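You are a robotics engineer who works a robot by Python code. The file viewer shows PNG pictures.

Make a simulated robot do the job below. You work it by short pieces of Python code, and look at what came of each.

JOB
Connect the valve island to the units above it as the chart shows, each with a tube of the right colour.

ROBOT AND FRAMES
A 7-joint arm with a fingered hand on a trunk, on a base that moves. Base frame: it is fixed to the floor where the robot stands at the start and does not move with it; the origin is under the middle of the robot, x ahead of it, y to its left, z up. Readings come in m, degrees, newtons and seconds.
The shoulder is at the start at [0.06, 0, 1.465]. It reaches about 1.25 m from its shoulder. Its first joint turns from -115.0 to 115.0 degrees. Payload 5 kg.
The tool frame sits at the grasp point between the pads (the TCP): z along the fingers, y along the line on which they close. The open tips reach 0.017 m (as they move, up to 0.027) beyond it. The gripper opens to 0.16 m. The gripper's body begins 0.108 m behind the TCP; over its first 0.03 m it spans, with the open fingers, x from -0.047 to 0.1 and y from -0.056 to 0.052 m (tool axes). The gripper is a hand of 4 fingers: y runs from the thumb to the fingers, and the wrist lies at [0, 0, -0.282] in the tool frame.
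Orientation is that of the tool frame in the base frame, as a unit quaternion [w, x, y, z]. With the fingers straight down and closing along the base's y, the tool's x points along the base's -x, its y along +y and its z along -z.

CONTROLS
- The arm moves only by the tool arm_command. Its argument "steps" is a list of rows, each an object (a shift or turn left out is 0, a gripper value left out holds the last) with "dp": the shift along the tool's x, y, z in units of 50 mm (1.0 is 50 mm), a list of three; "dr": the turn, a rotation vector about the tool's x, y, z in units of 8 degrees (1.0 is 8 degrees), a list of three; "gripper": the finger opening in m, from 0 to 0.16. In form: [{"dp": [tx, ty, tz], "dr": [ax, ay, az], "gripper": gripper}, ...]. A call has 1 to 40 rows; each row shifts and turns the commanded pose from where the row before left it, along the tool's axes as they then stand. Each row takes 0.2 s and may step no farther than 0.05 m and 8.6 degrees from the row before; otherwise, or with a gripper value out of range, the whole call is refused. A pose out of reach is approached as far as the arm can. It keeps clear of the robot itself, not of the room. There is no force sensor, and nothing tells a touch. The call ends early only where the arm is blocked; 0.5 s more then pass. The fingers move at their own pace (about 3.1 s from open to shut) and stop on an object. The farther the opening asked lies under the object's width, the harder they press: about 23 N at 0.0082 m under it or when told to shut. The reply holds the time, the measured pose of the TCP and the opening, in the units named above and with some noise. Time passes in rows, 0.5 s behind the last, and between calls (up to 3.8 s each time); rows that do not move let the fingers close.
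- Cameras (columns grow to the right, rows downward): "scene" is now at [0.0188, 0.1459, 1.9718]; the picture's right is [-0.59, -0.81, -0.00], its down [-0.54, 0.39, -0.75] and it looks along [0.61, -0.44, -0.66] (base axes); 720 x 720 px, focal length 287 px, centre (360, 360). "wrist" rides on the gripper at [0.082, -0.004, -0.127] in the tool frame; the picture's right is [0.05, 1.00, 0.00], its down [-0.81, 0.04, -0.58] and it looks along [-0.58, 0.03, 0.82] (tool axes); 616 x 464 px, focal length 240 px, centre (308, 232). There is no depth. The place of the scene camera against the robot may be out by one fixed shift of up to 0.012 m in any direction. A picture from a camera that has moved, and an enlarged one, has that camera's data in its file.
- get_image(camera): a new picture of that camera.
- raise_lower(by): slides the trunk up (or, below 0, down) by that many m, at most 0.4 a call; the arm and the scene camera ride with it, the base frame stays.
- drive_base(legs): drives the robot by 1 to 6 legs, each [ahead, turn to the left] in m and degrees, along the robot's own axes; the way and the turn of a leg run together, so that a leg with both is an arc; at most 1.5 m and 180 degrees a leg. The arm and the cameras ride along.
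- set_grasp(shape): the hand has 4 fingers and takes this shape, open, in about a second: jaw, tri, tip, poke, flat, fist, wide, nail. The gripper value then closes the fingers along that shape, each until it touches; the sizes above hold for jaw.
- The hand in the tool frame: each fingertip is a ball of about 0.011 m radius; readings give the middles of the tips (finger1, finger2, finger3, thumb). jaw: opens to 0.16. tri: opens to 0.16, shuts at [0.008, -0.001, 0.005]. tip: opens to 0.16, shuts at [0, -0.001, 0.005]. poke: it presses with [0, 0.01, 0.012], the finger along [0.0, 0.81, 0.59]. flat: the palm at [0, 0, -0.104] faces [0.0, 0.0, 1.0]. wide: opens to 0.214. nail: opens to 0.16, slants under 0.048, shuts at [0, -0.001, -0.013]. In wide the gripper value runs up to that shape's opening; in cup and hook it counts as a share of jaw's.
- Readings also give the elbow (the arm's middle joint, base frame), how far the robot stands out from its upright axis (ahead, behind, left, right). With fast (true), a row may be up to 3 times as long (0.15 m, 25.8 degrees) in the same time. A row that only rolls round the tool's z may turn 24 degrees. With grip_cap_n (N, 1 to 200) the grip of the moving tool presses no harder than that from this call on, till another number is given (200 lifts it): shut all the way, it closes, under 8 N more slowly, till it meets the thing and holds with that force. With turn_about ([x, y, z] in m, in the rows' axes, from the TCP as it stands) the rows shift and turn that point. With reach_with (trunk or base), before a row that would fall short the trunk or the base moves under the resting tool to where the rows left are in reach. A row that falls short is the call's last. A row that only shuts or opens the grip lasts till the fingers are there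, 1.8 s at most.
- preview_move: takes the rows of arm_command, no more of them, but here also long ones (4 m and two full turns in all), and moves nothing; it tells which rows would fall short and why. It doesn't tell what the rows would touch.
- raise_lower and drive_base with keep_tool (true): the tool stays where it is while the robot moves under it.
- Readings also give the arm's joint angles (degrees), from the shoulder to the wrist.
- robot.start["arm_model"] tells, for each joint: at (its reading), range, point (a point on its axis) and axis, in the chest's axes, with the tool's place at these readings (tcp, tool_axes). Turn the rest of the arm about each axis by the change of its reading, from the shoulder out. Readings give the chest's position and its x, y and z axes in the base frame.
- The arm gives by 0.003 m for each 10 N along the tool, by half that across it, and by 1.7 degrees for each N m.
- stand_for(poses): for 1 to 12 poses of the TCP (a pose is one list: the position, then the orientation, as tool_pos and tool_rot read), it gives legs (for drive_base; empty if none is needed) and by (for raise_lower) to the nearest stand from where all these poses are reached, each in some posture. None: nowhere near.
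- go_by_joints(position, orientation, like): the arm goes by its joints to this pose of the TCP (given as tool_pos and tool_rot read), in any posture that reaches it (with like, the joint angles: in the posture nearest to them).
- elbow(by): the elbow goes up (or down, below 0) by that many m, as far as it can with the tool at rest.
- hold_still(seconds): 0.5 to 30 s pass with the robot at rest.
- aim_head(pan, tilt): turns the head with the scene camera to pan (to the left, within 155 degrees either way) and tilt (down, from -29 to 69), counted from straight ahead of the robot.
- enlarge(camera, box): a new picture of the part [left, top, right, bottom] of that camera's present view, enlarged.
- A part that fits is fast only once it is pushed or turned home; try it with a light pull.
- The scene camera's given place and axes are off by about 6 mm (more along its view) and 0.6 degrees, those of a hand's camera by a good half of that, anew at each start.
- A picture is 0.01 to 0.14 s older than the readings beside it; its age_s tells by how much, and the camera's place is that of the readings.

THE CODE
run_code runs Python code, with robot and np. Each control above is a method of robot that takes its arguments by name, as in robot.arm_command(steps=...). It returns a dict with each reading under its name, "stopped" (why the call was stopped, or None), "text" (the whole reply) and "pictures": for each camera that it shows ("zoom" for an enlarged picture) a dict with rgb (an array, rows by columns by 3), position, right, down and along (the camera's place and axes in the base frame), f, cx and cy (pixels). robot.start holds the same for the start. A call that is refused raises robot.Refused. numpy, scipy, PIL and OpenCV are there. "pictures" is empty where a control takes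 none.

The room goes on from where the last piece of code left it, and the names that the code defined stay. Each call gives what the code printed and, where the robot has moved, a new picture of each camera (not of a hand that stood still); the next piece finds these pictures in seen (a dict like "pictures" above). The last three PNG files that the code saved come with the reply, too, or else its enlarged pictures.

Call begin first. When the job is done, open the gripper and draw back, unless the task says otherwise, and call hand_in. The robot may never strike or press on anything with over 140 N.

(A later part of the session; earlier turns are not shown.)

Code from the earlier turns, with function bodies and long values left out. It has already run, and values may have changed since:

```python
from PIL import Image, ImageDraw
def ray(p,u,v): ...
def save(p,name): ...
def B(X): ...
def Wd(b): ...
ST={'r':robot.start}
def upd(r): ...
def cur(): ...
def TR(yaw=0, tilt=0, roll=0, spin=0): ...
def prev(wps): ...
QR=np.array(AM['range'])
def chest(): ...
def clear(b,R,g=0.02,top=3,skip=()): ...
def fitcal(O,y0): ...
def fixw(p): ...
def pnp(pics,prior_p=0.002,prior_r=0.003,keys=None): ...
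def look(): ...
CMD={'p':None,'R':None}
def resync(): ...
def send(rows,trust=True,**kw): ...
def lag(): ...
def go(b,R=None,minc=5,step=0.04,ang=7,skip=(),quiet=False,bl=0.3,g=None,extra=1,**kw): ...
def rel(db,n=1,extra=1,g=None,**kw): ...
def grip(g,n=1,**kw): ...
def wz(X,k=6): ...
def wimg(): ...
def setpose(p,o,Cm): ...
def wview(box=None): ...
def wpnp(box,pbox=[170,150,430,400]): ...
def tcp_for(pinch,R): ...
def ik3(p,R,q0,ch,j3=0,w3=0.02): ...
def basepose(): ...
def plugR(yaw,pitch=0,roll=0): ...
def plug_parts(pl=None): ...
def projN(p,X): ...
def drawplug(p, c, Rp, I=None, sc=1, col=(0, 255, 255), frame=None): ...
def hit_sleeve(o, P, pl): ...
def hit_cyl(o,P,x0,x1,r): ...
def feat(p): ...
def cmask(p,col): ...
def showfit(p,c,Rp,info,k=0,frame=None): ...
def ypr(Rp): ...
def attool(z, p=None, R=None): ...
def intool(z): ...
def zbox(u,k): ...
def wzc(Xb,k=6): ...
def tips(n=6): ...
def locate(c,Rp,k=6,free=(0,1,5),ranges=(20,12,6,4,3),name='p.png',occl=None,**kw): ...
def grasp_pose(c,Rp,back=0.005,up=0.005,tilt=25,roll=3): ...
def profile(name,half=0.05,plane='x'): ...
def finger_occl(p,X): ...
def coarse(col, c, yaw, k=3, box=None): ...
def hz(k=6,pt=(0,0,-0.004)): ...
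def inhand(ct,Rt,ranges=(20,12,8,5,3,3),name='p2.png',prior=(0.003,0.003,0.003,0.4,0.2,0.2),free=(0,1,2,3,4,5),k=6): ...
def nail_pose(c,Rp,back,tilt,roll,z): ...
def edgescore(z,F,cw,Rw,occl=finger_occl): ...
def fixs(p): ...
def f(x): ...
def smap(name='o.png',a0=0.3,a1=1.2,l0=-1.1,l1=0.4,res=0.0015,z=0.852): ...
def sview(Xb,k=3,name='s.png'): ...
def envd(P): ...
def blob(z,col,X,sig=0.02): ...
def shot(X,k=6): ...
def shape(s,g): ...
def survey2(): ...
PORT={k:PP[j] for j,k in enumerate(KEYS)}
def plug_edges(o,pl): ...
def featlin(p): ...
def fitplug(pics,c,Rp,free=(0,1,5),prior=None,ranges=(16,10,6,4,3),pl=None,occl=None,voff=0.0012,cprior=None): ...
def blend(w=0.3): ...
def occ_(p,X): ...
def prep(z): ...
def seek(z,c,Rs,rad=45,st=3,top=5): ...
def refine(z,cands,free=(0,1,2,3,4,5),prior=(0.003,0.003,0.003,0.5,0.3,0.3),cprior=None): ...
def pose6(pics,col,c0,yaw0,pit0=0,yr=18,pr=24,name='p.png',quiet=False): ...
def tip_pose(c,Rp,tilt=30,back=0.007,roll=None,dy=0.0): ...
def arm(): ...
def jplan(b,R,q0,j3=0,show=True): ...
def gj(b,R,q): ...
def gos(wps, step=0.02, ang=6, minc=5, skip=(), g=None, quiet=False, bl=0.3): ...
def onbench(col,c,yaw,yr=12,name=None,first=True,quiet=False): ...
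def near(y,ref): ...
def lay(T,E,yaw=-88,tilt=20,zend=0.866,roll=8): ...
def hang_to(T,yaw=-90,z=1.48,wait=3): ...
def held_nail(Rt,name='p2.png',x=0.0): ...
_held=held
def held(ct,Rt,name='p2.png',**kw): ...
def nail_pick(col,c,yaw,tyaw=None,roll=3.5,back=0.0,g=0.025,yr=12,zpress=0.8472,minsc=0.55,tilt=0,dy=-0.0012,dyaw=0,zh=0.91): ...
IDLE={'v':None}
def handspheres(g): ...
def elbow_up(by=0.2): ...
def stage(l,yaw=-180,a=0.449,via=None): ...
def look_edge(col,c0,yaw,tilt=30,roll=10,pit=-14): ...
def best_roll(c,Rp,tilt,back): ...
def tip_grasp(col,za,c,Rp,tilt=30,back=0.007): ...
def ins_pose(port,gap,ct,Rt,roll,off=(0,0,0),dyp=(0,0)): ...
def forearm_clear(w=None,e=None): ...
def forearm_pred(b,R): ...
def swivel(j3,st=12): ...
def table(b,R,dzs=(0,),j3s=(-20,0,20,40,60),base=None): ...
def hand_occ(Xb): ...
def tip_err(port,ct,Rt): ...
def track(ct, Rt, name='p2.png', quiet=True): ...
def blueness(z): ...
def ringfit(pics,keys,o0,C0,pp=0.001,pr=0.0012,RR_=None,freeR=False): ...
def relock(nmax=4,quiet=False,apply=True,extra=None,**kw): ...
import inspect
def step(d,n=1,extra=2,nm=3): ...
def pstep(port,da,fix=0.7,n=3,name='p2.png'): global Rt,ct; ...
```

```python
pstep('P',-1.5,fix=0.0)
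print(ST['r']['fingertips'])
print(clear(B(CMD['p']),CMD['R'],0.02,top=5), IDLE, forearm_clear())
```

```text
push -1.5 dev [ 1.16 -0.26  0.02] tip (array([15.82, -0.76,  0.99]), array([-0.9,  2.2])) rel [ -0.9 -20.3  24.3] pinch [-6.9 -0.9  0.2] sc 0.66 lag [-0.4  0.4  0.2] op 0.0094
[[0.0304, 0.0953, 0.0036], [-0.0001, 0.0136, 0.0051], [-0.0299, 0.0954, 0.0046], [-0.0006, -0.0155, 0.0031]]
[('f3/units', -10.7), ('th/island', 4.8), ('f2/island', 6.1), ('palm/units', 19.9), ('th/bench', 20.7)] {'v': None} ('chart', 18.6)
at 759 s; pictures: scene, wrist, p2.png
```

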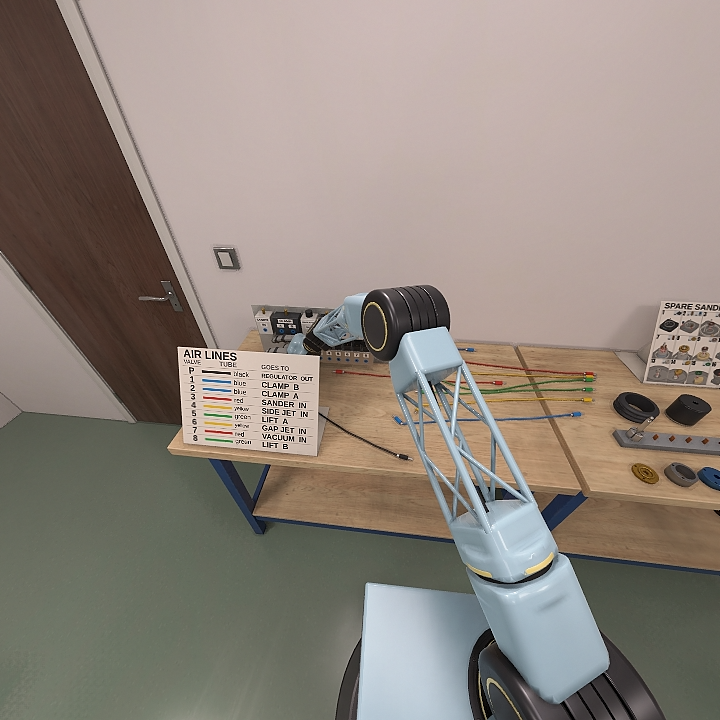

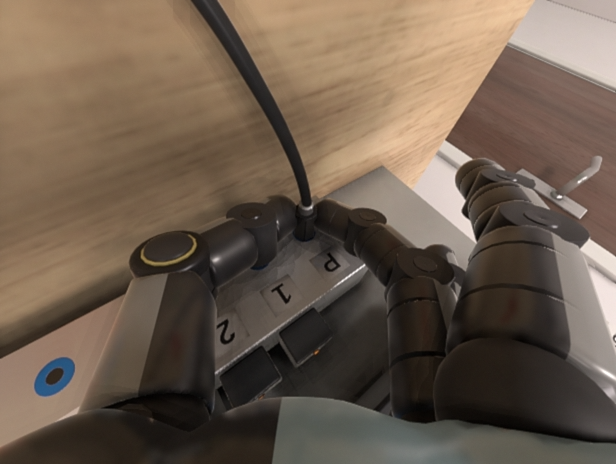

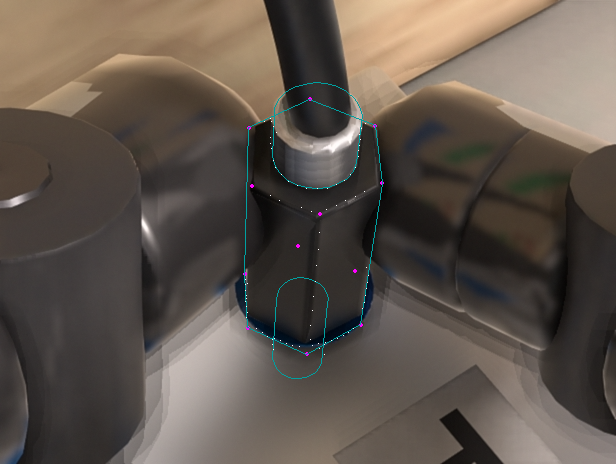

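```python
b0=B(CMD['p']);R0=CMD['R'].copy()
print(b0,B(R0[:,2]),B(R0[:,1]),B(R0[:,0]))
for d in [(-10,0,0),(-20,0,0),(-20,-5,5),(-25,-10,12),(-30,-20,25),(-35,-40,50),(-40,-80,80),(-50,-150,100),(-60,-250,120)]:
    b=b0+np.array(d)/1000
    print(d,clear(b,R0,0.02,top=2),forearm_pred(b,R0))
```

```text
[0.874  0.1009 0.8971] [ 0.3838  0.5711 -0.7256] [-0.0242  0.7918  0.6103] [-0.9231  0.2167 -0.3177]
(-10, 0, 0) [('f3/units', -1.0), ('th/island', 14.8)] (('chart', 14.1), array([-25.,  55.,  10.,  76.,  47.,  14., -97.]))
(-20, 0, 0) [('f3/units', 9.0), ('th/bench', 20.7)] (('chart', 8.4), array([-25.,  54.,  11.,  78.,  47.,  13., -98.]))
(-20, -5, 5) [('f3/units', 9.0), ('th/island', 24.8)] (('chart', 12.9), array([-24.,  53.,  11.,  79.,  47.,  13., -98.]))
(-25, -10, 12) [('f3/units', 14.0), ('wrist/chart', 25.1)] (('chart', 14.6), array([-24.,  52.,  12.,  80.,  47.,  13., -98.]))
(-30, -20, 25) [('f3/units', 12.0), ('wrist/chart', 22.2)] (('chart', 21.2), array([-23.,  50.,  12.,  82.,  47.,  13., -99.]))
(-35, -40, 50) [('f3/units', 15.9), ('wrist/chart', 27.9)] (('chart', 37.2), array([-21.,  47.,  12.,  85.,  48.,  14., -99.]))
(-40, -80, 80) [('f3/units', 20.9), ('cam/chart', 33.5)] (('chart', 70.5), array([ -18.,   43.,   13.,   89.,   48.,   15., -101.]))
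(-50, -150, 100) [('f3/units', 30.9), ('cam/chart', 31.4)] (('chart', 126.1), array([  -9.,   38.,   18.,   95.,   50.,   16., -108.]))
(-60, -250, 120) [('f3/units', 42.0), ('f3/nip', 50.9)] (('nip', 207.7), array([   1.,   33.,   20.,  102.,   55.,   20., -118.]))
at 759 s; pictures: none, as the robot has not moved
```

```python
def rowb(db,g=None):
    row={'dp':[float(x) for x in CMD['R'].T@Wd(np.asarray(db,float)/1000)/0.05]}
    if g is not None: row['gripper']=float(g)
    return row
def release(g=0.02,back=14,out=40):
    zt=B(CMD['R'][:,2])
    rows=[rowb([0.5,0,0],g),rowb([-back*0.35,0,0]),rowb([-back*0.65,0,0])]+[rowb(-zt*out/3)]*3+[{}]
    r=send(rows);print(r['fingertips'],lag())
release()
r=relock()
print(clear(B(CMD['p']),CMD['R'],0.02),forearm_clear())
z=shot(PORT['P']-[0.012,0,0],4);save(z,'p1.png')
```

```text
[[0.0295, 0.1252, -0.0152], [0.0003, 0.0207, 0.0058], [-0.0304, 0.125, -0.0151], [-0.0004, -0.0229, 0.0032]] (array([-1.1, -1.6,  0. ]), array([ 0.1 ,  0.19, -0.03]))
rings {'1': 19, 'P': 35, 'CB': 27, 'SAN': 36, '5': 60} hand off by [-1.3 -0.6 -0.8] [-0.01  0.16 -0.05] dR 0.04
[('f3/units', 18.8), ('wrist/chart', 23.4), ('th/island', 35.0)] ('chart', 24.1)
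at 761 s; pictures: scene, wrist, p1.png
```

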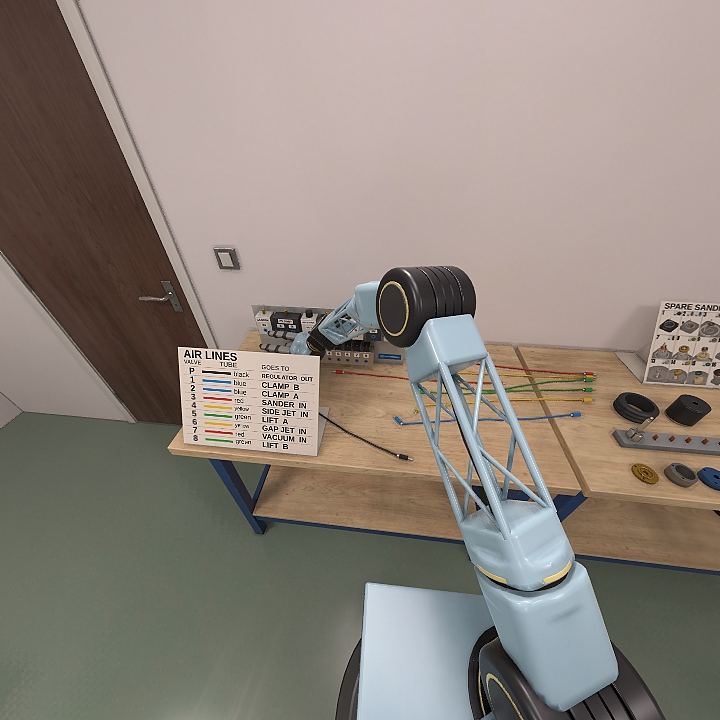

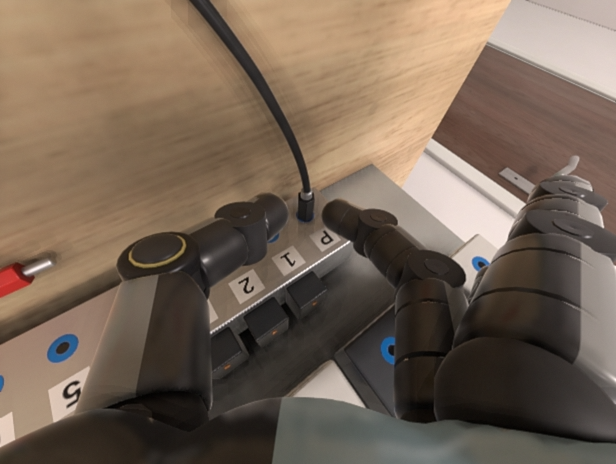

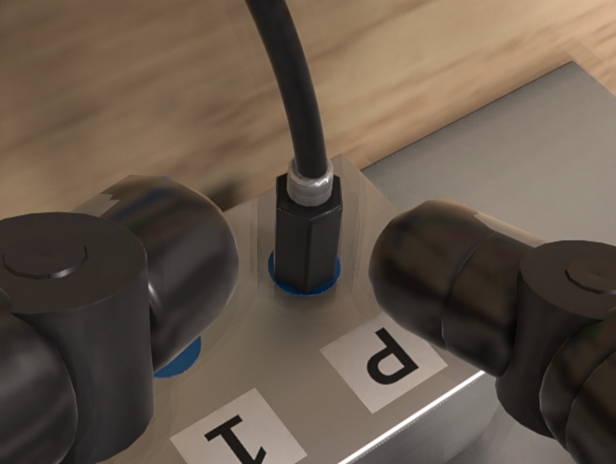

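```python
gos([(b0+np.array([-40,-80,80])/1000,R0),(b0+np.array([-70,-250,130])/1000,R0),(np.array([0.76,-0.33,1.06]),TR(0,20,10))])
arm()
```

```text
at [ 0.76 -0.33  1.06] lag [ 1.3 -3.5  1.4] [0.2  0.17 0.08] J [-15.8, 20.1, -8.0, 106.9, 16.4, 32.6, -90.6] elbow z 1.57 clr ('f3/units', 19.5)
J [-15.8, 20.1, -8.0, 106.9, 16.4, 32.6, -90.6] elbow [ 0.2732 -0.4318  1.5654]
at 766 s; pictures: scene, wrist
```

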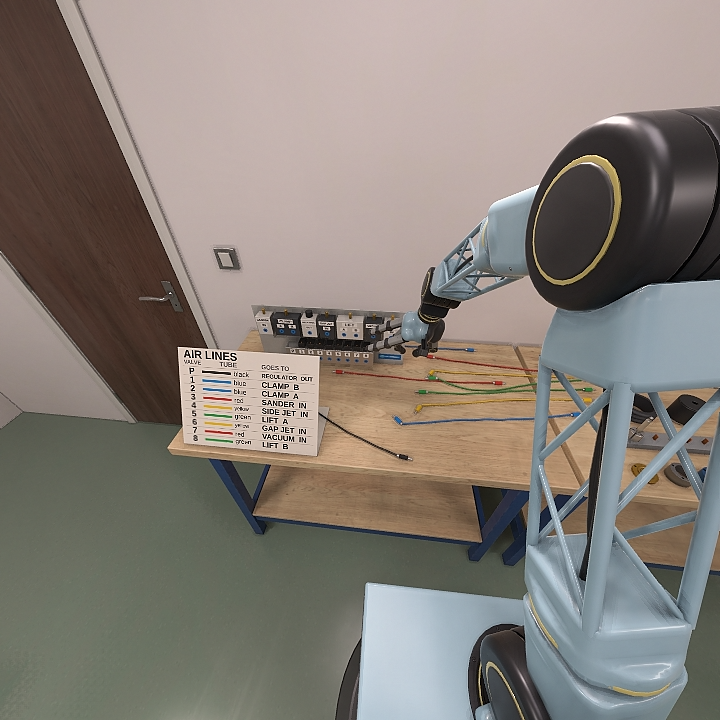

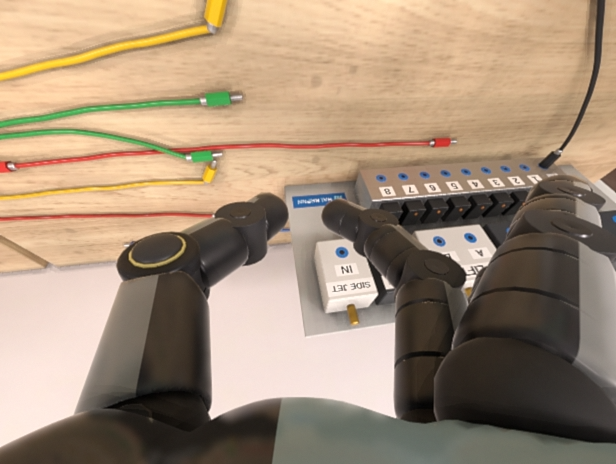

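```python
print(QR)
gos([([0.70,-0.33,1.02],TR(0,0,0)),([0.66,-0.32,1.0],TR(-70,0,0)),([0.65,-0.317,0.98],TR(-135,0,3.5))],step=0.03,ang=7.5)
ct,Rt,z,sc=nail_pick('blue',[0.65,-0.317],45,tyaw=-135,yr=25)
arm()
```

```text
[[-112.  112.]
 [ -18.  155.]
 [-147.  147.]
 [   2.  147.]
 [-164.  164.]
 [-115.  115.]
 [-172.  172.]]
at [ 0.65  -0.317  0.98 ] lag [0.4 1.1 2.7] [0.05 0.26 0.16] J [-51.0, 29.7, -43.5, 110.3, 23.2, 47.9, 41.8] elbow z 1.53 clr ('f3/units', 93.1)
plug [ 0.6511 -0.3139  0.855 ] 42.0 score 0.84
plug [ 0.6492 -0.3148  0.855 ] 42.1 score 0.85
down lag [0.3 0.6 1.6] opening 0.0086 0.0032
held rel [-180.     0.8    4.5] pinch in plug [ 0.3 -2.3 -7.9] world [ 0.648  -0.3141  0.8818] [42.2  0.8  1. ] score 0.71
J [-46.9, 37.8, -38.2, 113.0, 31.6, 38.5, 38.8] elbow [ 0.3106 -0.258   1.486 ]
at 783 s; pictures: scene, wrist, p0.png, p1.png, p2.png
```

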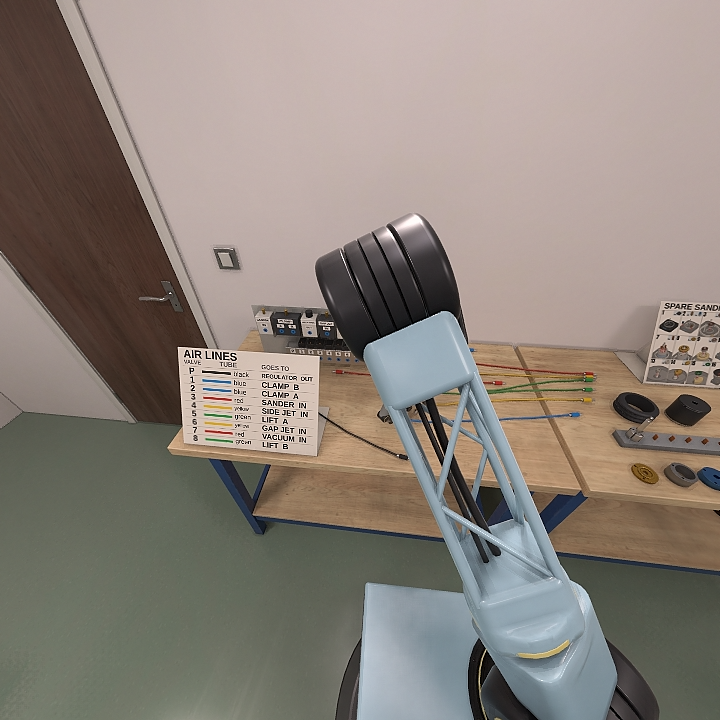

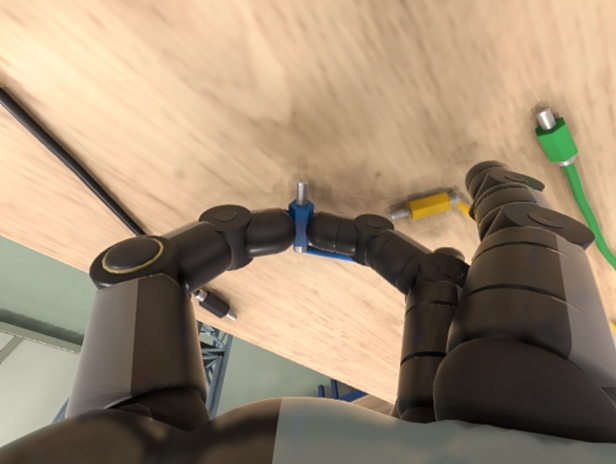

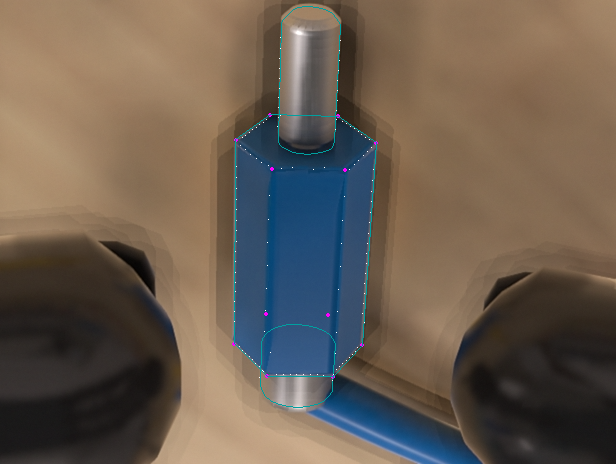

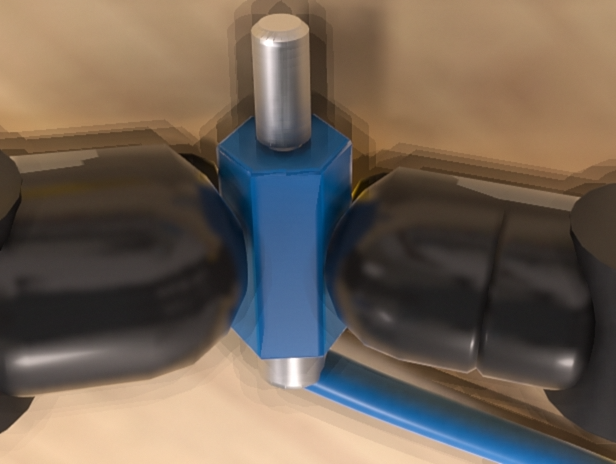

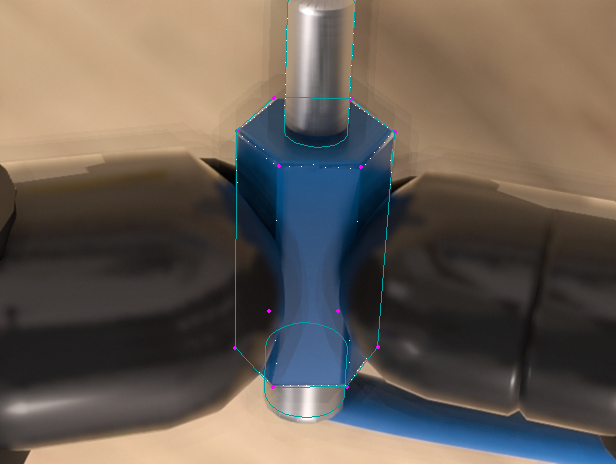

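```python
print({k:v for k,v in ST['r'].items() if k not in('pictures','text')})
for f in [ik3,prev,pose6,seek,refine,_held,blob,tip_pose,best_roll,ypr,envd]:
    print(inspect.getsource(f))
c,Cc=chest();print(B(c))
for dz in (0,0.2,0.35):
  for l in (-0.25,-0.45,-0.65):
    for h in (-50,-25,0,25,50):
        R=TR(h-180,-62,0);b=np.array([0.44,l,0.825]);ch=(c+[0,0,dz],Cc)
        q,e=ik3(Wd(b),R,np.array([0,50,0,135,0,-60,90.]),ch,0)
        w=B(Wd(b)+R@[0,0,-0.282])
        print(dz,l,h,np.round(q),'e %.2f'%e,'w',np.round(w,2))
```

```text
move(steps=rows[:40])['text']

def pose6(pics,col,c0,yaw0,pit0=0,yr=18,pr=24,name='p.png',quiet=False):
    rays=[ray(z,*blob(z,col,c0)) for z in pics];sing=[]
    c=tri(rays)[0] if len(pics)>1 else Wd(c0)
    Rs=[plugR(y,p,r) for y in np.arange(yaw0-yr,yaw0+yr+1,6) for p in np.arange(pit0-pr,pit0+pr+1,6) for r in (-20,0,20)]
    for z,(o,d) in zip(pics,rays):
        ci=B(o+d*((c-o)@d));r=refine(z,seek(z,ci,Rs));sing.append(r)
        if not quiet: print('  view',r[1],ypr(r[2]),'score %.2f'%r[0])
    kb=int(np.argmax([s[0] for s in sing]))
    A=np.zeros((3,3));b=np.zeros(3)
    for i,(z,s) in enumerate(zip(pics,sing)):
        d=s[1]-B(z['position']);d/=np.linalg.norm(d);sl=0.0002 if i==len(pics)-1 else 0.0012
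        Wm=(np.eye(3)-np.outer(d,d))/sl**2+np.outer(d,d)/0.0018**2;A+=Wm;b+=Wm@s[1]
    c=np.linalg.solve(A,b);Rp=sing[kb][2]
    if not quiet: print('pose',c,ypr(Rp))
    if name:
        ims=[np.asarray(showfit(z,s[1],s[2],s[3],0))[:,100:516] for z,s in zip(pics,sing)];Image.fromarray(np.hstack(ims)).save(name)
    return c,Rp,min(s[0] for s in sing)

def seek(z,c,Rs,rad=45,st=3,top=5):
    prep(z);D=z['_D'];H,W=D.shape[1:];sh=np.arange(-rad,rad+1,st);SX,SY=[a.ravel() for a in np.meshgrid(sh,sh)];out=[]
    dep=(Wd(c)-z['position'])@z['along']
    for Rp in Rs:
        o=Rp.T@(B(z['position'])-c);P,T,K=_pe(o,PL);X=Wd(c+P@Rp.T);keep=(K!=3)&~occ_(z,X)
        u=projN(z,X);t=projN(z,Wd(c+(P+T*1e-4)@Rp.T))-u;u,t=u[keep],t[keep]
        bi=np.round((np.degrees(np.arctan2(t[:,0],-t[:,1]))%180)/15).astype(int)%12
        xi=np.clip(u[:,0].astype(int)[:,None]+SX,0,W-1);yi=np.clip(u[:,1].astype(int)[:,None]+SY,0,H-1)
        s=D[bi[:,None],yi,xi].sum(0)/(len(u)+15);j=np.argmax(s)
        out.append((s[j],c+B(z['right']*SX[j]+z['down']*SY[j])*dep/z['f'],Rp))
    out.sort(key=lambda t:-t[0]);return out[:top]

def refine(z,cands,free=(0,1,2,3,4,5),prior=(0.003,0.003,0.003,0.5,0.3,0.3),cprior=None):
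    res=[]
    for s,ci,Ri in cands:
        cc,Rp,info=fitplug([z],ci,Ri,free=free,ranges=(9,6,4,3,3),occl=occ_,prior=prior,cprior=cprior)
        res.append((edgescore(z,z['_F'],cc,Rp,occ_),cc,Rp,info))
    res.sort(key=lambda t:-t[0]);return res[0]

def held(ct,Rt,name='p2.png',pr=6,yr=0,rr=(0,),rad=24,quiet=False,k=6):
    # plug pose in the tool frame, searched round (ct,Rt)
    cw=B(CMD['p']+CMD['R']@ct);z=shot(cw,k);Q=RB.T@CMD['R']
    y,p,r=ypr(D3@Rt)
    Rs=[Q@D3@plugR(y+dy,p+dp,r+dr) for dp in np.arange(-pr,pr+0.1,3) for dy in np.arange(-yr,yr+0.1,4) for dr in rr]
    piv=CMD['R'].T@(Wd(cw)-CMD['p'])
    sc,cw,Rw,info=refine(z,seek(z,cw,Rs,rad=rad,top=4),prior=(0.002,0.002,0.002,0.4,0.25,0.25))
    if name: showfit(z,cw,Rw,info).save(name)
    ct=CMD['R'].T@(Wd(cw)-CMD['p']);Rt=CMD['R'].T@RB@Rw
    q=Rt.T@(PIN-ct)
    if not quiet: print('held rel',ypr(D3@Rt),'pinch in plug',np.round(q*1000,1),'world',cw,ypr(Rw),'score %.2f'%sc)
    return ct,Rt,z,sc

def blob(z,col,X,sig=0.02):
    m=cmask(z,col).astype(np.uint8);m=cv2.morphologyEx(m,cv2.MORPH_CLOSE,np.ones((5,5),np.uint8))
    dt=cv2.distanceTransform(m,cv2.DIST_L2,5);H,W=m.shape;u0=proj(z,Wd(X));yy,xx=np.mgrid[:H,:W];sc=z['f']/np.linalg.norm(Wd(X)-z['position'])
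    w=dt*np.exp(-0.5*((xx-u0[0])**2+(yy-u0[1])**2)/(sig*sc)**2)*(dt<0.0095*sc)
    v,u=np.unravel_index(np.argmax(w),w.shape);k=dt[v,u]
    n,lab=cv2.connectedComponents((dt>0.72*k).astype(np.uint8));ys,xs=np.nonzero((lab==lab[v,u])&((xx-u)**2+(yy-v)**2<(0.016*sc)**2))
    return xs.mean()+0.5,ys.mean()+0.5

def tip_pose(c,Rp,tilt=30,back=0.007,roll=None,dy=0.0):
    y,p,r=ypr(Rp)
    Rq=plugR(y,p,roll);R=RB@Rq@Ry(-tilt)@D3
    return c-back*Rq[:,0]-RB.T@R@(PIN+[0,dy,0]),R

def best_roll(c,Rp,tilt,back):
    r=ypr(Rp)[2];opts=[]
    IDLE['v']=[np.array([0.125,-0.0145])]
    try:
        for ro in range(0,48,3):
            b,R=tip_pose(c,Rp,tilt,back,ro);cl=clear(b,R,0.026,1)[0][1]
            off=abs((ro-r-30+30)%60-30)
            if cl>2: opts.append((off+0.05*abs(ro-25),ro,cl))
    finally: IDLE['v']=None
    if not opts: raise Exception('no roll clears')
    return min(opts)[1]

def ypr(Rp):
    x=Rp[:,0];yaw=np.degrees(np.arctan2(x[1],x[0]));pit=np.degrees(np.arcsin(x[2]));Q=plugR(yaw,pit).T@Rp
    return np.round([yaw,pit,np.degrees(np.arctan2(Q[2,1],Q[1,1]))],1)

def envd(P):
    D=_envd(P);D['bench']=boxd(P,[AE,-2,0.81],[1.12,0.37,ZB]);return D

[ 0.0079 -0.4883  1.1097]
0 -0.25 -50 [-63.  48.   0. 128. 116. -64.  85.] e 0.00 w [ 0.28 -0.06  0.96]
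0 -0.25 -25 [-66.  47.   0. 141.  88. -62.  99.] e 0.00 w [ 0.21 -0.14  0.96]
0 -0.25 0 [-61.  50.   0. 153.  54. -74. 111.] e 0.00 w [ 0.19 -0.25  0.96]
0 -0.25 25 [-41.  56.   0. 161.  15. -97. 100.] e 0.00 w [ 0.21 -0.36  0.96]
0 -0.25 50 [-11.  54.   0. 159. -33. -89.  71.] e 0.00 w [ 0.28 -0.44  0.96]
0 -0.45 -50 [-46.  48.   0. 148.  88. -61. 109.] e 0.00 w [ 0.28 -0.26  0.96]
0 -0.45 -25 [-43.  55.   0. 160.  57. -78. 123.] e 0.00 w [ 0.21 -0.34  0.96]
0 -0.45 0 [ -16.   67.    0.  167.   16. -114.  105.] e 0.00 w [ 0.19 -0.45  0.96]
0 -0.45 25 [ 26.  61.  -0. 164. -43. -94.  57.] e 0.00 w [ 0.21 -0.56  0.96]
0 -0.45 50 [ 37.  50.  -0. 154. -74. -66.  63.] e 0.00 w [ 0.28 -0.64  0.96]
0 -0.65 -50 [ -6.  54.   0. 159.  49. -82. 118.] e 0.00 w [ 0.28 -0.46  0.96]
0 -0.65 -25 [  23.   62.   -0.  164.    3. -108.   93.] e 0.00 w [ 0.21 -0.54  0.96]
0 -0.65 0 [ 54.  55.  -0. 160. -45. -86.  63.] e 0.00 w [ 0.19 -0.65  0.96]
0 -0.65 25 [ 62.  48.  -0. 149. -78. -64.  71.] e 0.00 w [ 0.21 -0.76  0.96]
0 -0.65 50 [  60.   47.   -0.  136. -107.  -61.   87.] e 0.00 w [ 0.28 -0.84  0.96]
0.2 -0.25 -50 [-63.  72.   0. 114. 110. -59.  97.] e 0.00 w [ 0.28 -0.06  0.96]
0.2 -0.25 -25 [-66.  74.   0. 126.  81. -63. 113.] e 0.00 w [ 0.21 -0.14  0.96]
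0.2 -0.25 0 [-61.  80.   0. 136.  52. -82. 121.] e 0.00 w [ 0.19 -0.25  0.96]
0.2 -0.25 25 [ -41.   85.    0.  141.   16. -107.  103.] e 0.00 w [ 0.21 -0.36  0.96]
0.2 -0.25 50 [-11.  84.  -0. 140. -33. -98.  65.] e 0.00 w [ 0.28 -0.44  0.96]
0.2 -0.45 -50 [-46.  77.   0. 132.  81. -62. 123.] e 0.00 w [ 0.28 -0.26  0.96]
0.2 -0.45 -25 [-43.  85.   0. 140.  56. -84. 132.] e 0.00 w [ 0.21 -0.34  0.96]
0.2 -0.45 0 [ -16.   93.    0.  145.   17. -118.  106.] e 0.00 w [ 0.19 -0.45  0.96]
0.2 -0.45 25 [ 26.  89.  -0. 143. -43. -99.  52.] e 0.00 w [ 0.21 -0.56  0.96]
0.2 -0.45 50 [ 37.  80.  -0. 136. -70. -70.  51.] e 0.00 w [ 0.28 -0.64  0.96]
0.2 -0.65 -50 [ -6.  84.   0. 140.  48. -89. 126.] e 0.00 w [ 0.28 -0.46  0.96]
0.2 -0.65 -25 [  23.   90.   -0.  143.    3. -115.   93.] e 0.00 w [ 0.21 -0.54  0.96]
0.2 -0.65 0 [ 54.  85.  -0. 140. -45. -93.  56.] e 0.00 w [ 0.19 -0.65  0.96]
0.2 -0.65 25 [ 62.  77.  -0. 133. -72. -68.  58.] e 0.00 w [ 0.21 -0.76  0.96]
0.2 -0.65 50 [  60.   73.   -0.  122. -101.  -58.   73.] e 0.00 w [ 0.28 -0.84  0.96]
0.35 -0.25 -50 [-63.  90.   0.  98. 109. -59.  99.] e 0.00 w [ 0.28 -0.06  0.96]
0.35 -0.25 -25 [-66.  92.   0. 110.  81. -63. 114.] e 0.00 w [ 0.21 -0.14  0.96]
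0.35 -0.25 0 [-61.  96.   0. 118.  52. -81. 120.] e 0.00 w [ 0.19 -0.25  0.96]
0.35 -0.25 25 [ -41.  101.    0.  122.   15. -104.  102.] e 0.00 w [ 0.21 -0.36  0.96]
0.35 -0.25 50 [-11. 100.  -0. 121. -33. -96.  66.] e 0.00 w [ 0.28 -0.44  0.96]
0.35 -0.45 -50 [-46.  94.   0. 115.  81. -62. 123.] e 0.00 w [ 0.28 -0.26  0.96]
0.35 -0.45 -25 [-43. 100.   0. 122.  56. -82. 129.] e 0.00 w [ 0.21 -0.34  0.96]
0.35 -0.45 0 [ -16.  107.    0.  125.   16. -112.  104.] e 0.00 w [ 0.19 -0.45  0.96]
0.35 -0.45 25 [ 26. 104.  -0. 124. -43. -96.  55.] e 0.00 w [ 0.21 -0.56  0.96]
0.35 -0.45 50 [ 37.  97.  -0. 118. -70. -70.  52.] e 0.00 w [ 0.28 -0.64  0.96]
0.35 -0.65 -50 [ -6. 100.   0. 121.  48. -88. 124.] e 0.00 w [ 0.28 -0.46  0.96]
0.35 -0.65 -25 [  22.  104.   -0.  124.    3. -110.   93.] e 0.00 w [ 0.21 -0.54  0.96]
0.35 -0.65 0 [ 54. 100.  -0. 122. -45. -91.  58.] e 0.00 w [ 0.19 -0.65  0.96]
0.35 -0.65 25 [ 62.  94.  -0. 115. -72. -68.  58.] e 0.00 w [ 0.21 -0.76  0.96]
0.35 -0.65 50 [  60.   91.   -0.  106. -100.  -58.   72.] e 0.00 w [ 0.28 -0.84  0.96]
at 783 s; pictures: none, as the robot has not moved
```

```python
gos([([0.67,-0.38,0.98],TR(-110,0,3)),([0.70,-0.54,1.13],TR(-60,0,0)),([0.60,-0.52,1.02],TR(-20,0,0)),([0.48,-0.50,0.91],TR(0,0,0)),([0.42,-0.50,0.875],TR(0,0,0)),([0.417,-0.50,0.858],TR(0,0,0))],step=0.015,ang=6)
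z=sview([0.55,-0.6,0.85],3,'s0.png')
save(hz(2),'p1.png')
```

```text
at [ 0.417 -0.5    0.858] lag [ 6.2  0.8 19.8] [ 0.11  0.02 -0.14] J [-11.1, 15.1, -15.0, 146.9, 12.3, 18.9, -103.9] elbow z 1.58 clr ('f3/bench', 19.3)
at 794 s; pictures: scene, wrist, s0.png, p1.png
```

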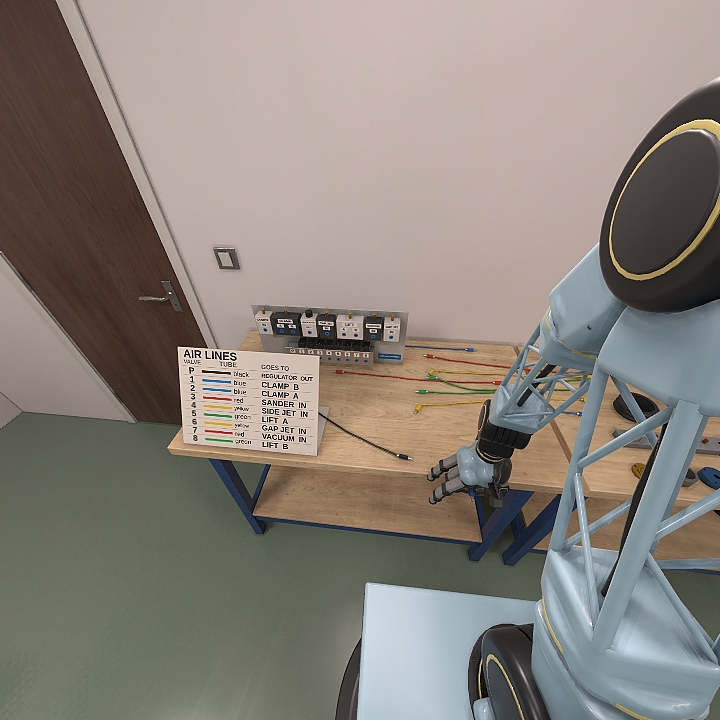

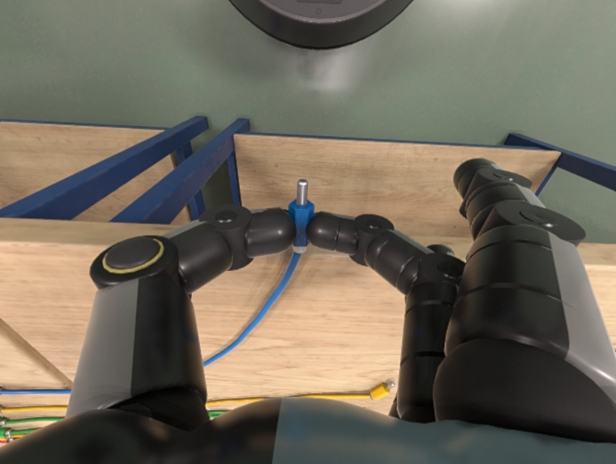

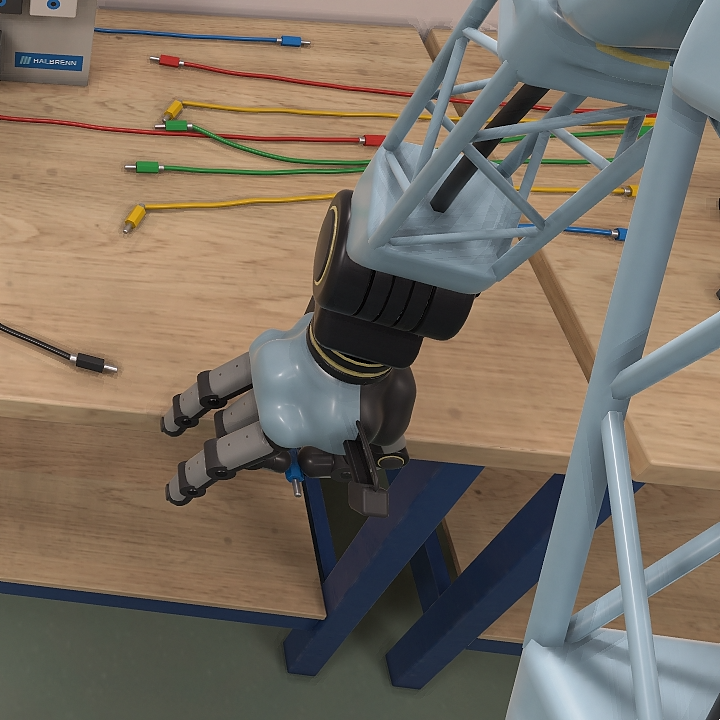

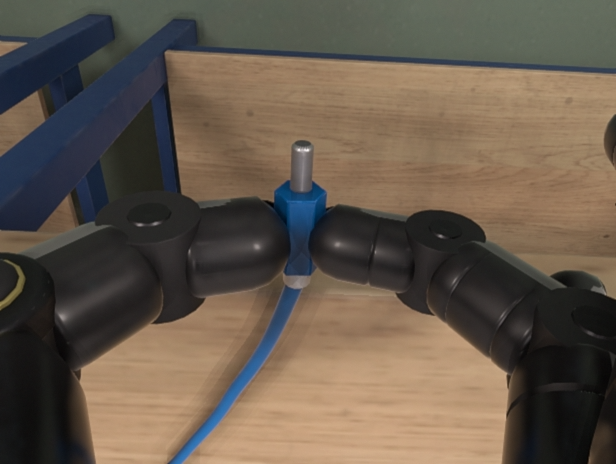

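```python
def trunk(by):
    r=upd(robot.raise_lower(by=by,keep_tool=True));print(r['stopped'],lag()[0],B(chest()[0]));arm()
    if np.linalg.norm(lag()[0])>3: resync()
trunk(0.22)
go([0.418,-0.50,0.857],TR(0,0,0),step=0.01)
grip(0.03,1,grip_cap_n=200)
ims=[]
for i in range(4):
    ims.append(np.asarray(Image.fromarray(hz(3)['rgb']).resize((462,348))));upd(robot.hold_still(seconds=0.6))
Image.fromarray(np.vstack([np.hstack(ims[:2]),np.hstack(ims[2:])])).save('p1.png')
```

```text
None [ 5.5  0.4 13.9] [ 0.0078 -0.4891  1.1267]
J [-9.2, 17.9, -13.1, 146.6, 13.8, 16.9, -105.2] elbow [ 0.2589 -0.4648  1.588 ]
at [ 0.418 -0.5    0.857] lag [ 6.5 -0.8 11.5] [-0.05  0.34 -0.37] J [-8.2, 19.0, -12.1, 146.6, 14.4, 15.7, -106.0] clr ('f3/bench', 17.1)
at 800 s; pictures: scene, wrist, p1.png
```

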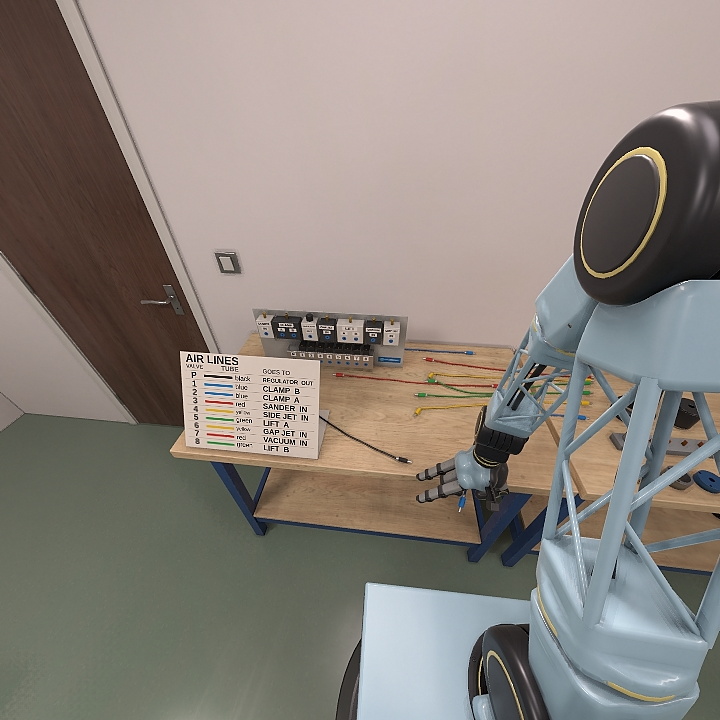

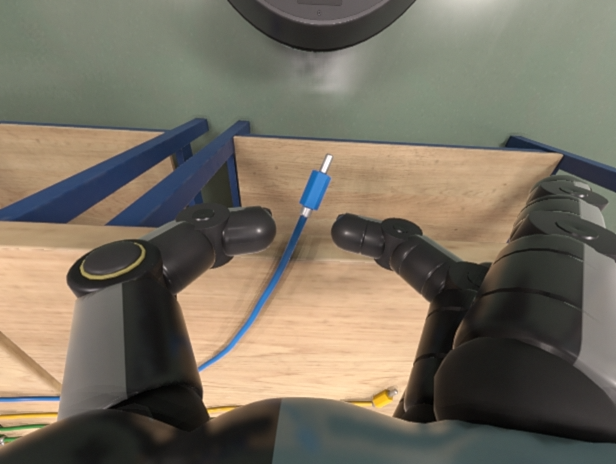

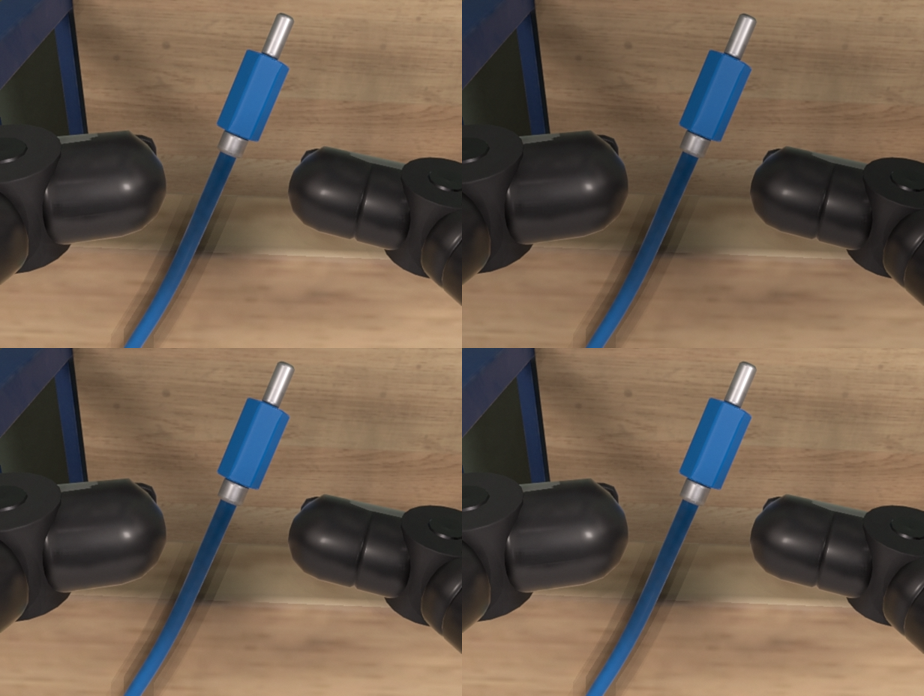

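```python
resync()
za=shot(np.array([0.43,-0.495,0.83]),4)
rel([0.02,0,0.06],n=3)
go([0.46,-0.56,0.93],TR(-60,0,0))
upd(robot.hold_still(seconds=0.5))
zb=shot(np.array([0.43,-0.495,0.83]),4)
Image.fromarray(np.hstack([za['rgb'],zb['rgb']])).save('p1.png')
z=sview([0.45,-0.5,0.84],6,'s0.png')
```

```text
at [ 0.46 -0.56  0.93] lag [-1.2  0.5 -0.2] [0.24 0.28 0.34] J [-17.2, 15.3, -31.3, 140.5, 17.6, 27.8, -58.1] clr ('f2/bench', 83.0)
at 804 s; pictures: scene, wrist, p1.png, s0.png
```

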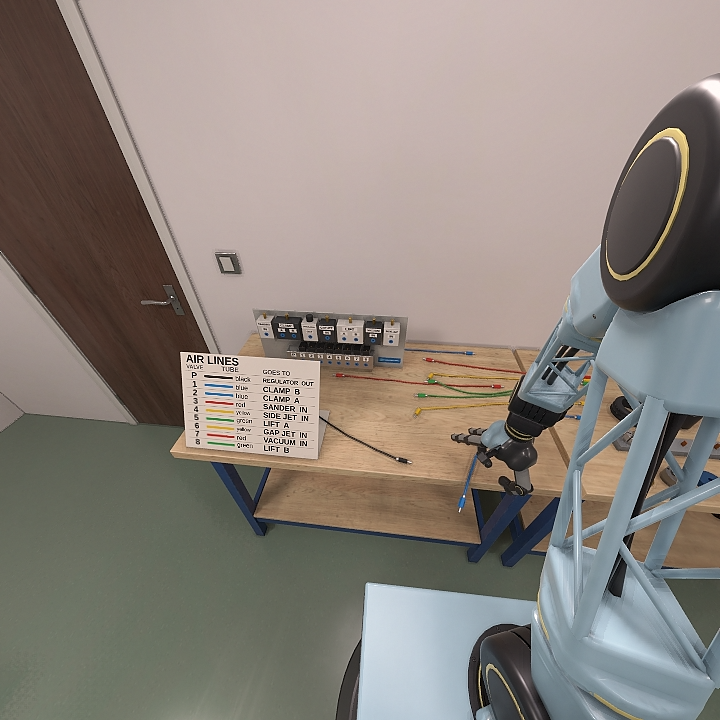

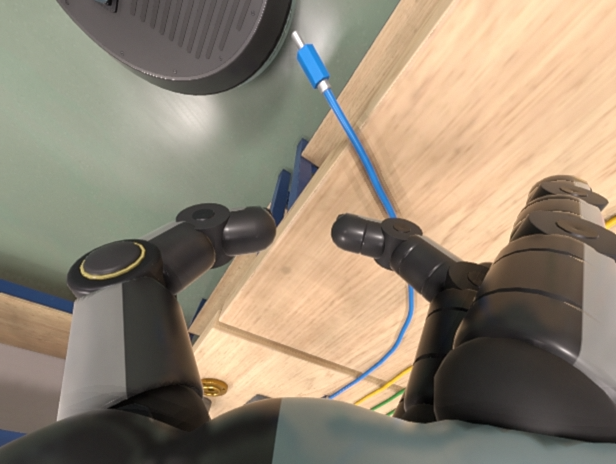

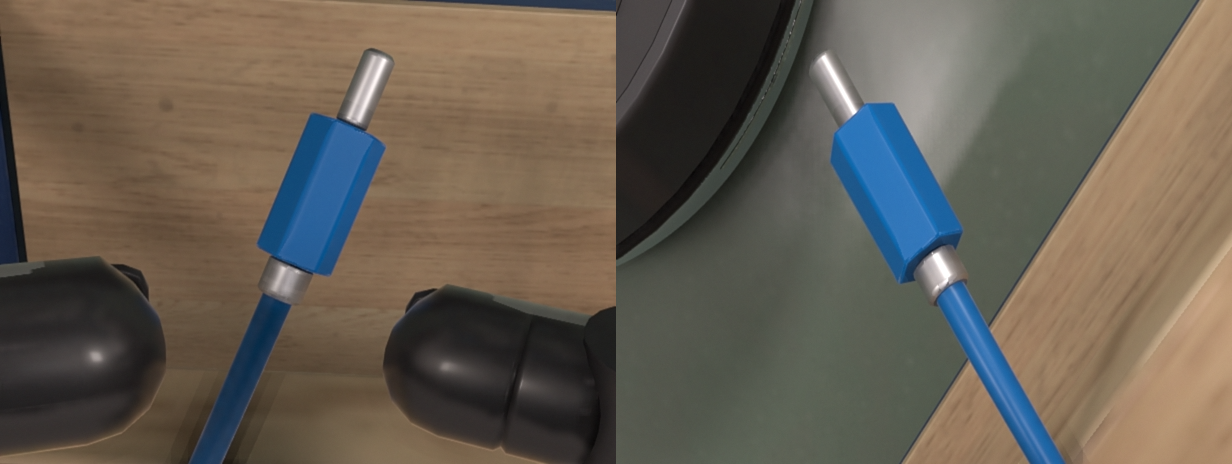

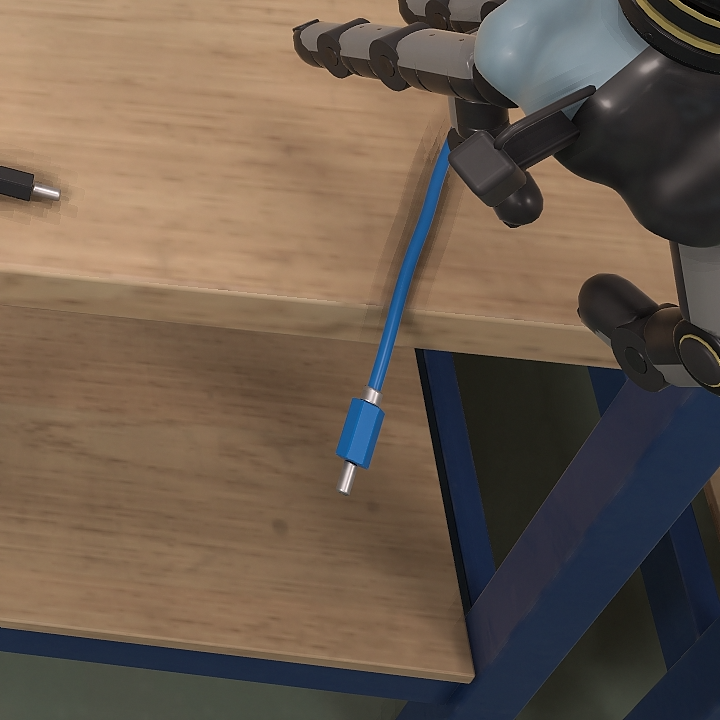

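```python
c,Rp,s=pose6([za,zb],'blue',np.array([0.425,-0.485,0.825]),160,-35,yr=18,pr=24,name='p0.png')
def trunk(by):
    p0=cur()[0];r=upd(robot.raise_lower(by=by));resync();print(r['stopped'],'chest',B(chest()[0]),'tool',B(CMD['p']));arm()
trunk(0.15)
y=near(ypr(Rp)[0],-180)
print(prev([(Wd([0.46,-0.52,1.0]),TR(-120,0,0)),(Wd([0.44,-0.49,0.93]),TR(y,0,5))]))
```

```text
view [ 0.4207 -0.4932  0.8336] [158.2 -21.   -2. ] score 0.86
  view [ 0.4222 -0.4931  0.8324] [157.7 -23.   -4.1] score 0.77
pose [ 0.4222 -0.4931  0.8328] [158.2 -21.   -2. ]
None chest [ 0.0073 -0.4898  1.2783] tool [ 0.4596 -0.5591  1.0787]
J [-17.9, 15.3, -32.1, 140.5, 17.9, 27.9, -58.6] elbow [ 0.2366 -0.4575  1.7494]
every row is in reach
fingertips at the last pose, as now bent (base frame): [[0.236, -0.709, 0.956], [0.273, -0.612, 0.944], [0.19, -0.67, 0.953], [0.306, -0.57, 0.942]]
at 806 s; pictures: scene, wrist, p0.png
```

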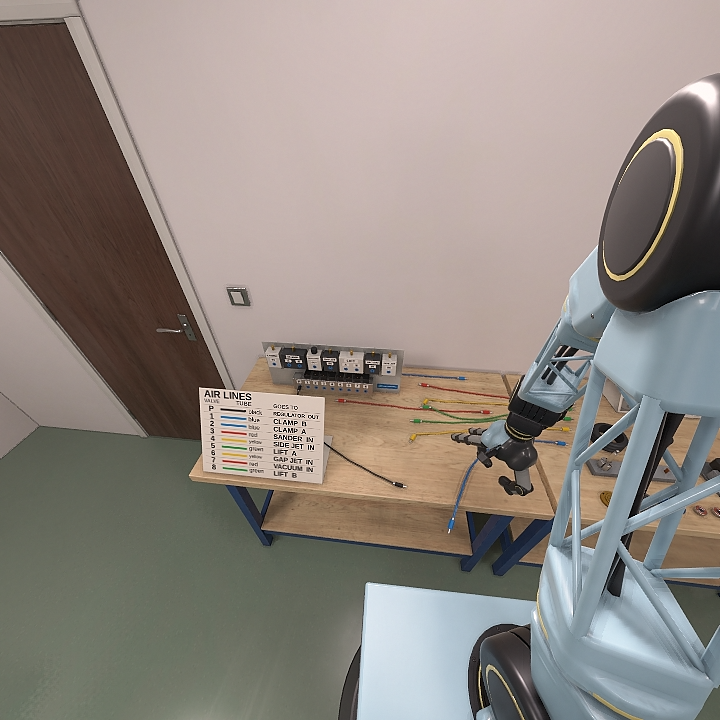

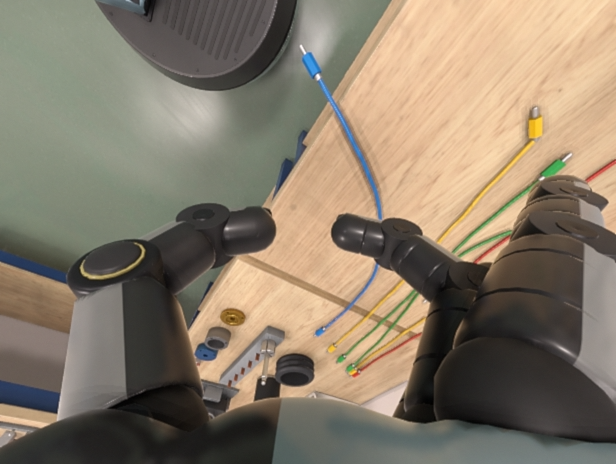

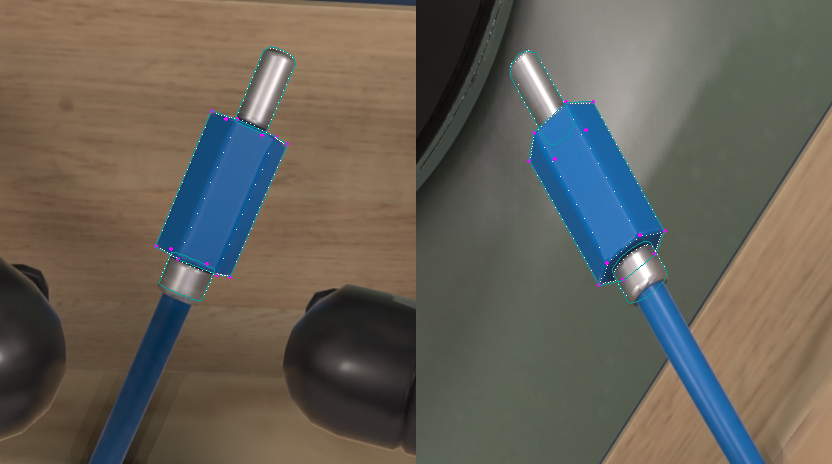

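```python
gos([([0.46,-0.52,1.0],TR(-120,0,0)),([0.44,-0.49,0.93],TR(y,0,5))],step=0.03,ang=7.5)
def look_edge2(col,c0,yaw,pit=-18,yr=30,pr=18):
    go([c0[0]+0.012,c0[1],c0[2]+0.085],TR(yaw,0,5),quiet=True)
    if ST['r']['shape']!='tip': shape('tip',0.026)
    upd(robot.hold_still(seconds=0.5))
    z=shot(c0,3);u=blob(z,col,c0,0.025);o,d=ray(z,*u);c0=B(o+d*(c0[2]-o[2])/d[2])
    za=shot(c0);c,Rp,s=pose6([za],col,c0,yaw,pit,yr=yr,pr=pr,name='p0.png')
    return za,c,Rp,s
za,c,Rp,s=look_edge2('blue',c,y,-22,yr=6,pr=6)
ct,Rt,z,sc=tip_grasp('blue',za,c,Rp)
arm()
```

```text
at [ 0.44 -0.49  0.93] lag [-1.3 -0.2  0.3] [-0.31  0.11 -0.09] J [-36.9, 41.3, -37.9, 143.1, 76.1, 19.9, 43.2] elbow z 1.63 clr ('th/bench', 83.5)
  view [ 0.4237 -0.4925  0.8327] [157.6 -22.6  -2.7] score 0.87
pose [ 0.4237 -0.4925  0.8327] [157.6 -22.6  -2.7]
plug [ 0.4243 -0.4924  0.834 ] [157.7 -22.8  -3.6] score 0.85 roll 15
before closing [-7.7  0.2 -0.3] score 0.84
opening 0.0105 0.0104
held rel [ -2.1 -28.8  28.4] pinch in plug [-8.5  0.2 -0.1] world [ 0.4232 -0.4914  0.8684] [155.4 -22.1  43.6] score 0.76
J [-41.5, 54.8, -41.1, 135.6, 64.9, 29.5, 65.2] elbow [ 0.4025 -0.2188  1.5422]
at 822 s; pictures: scene, wrist, p0.png, p1.png, p2.png
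```

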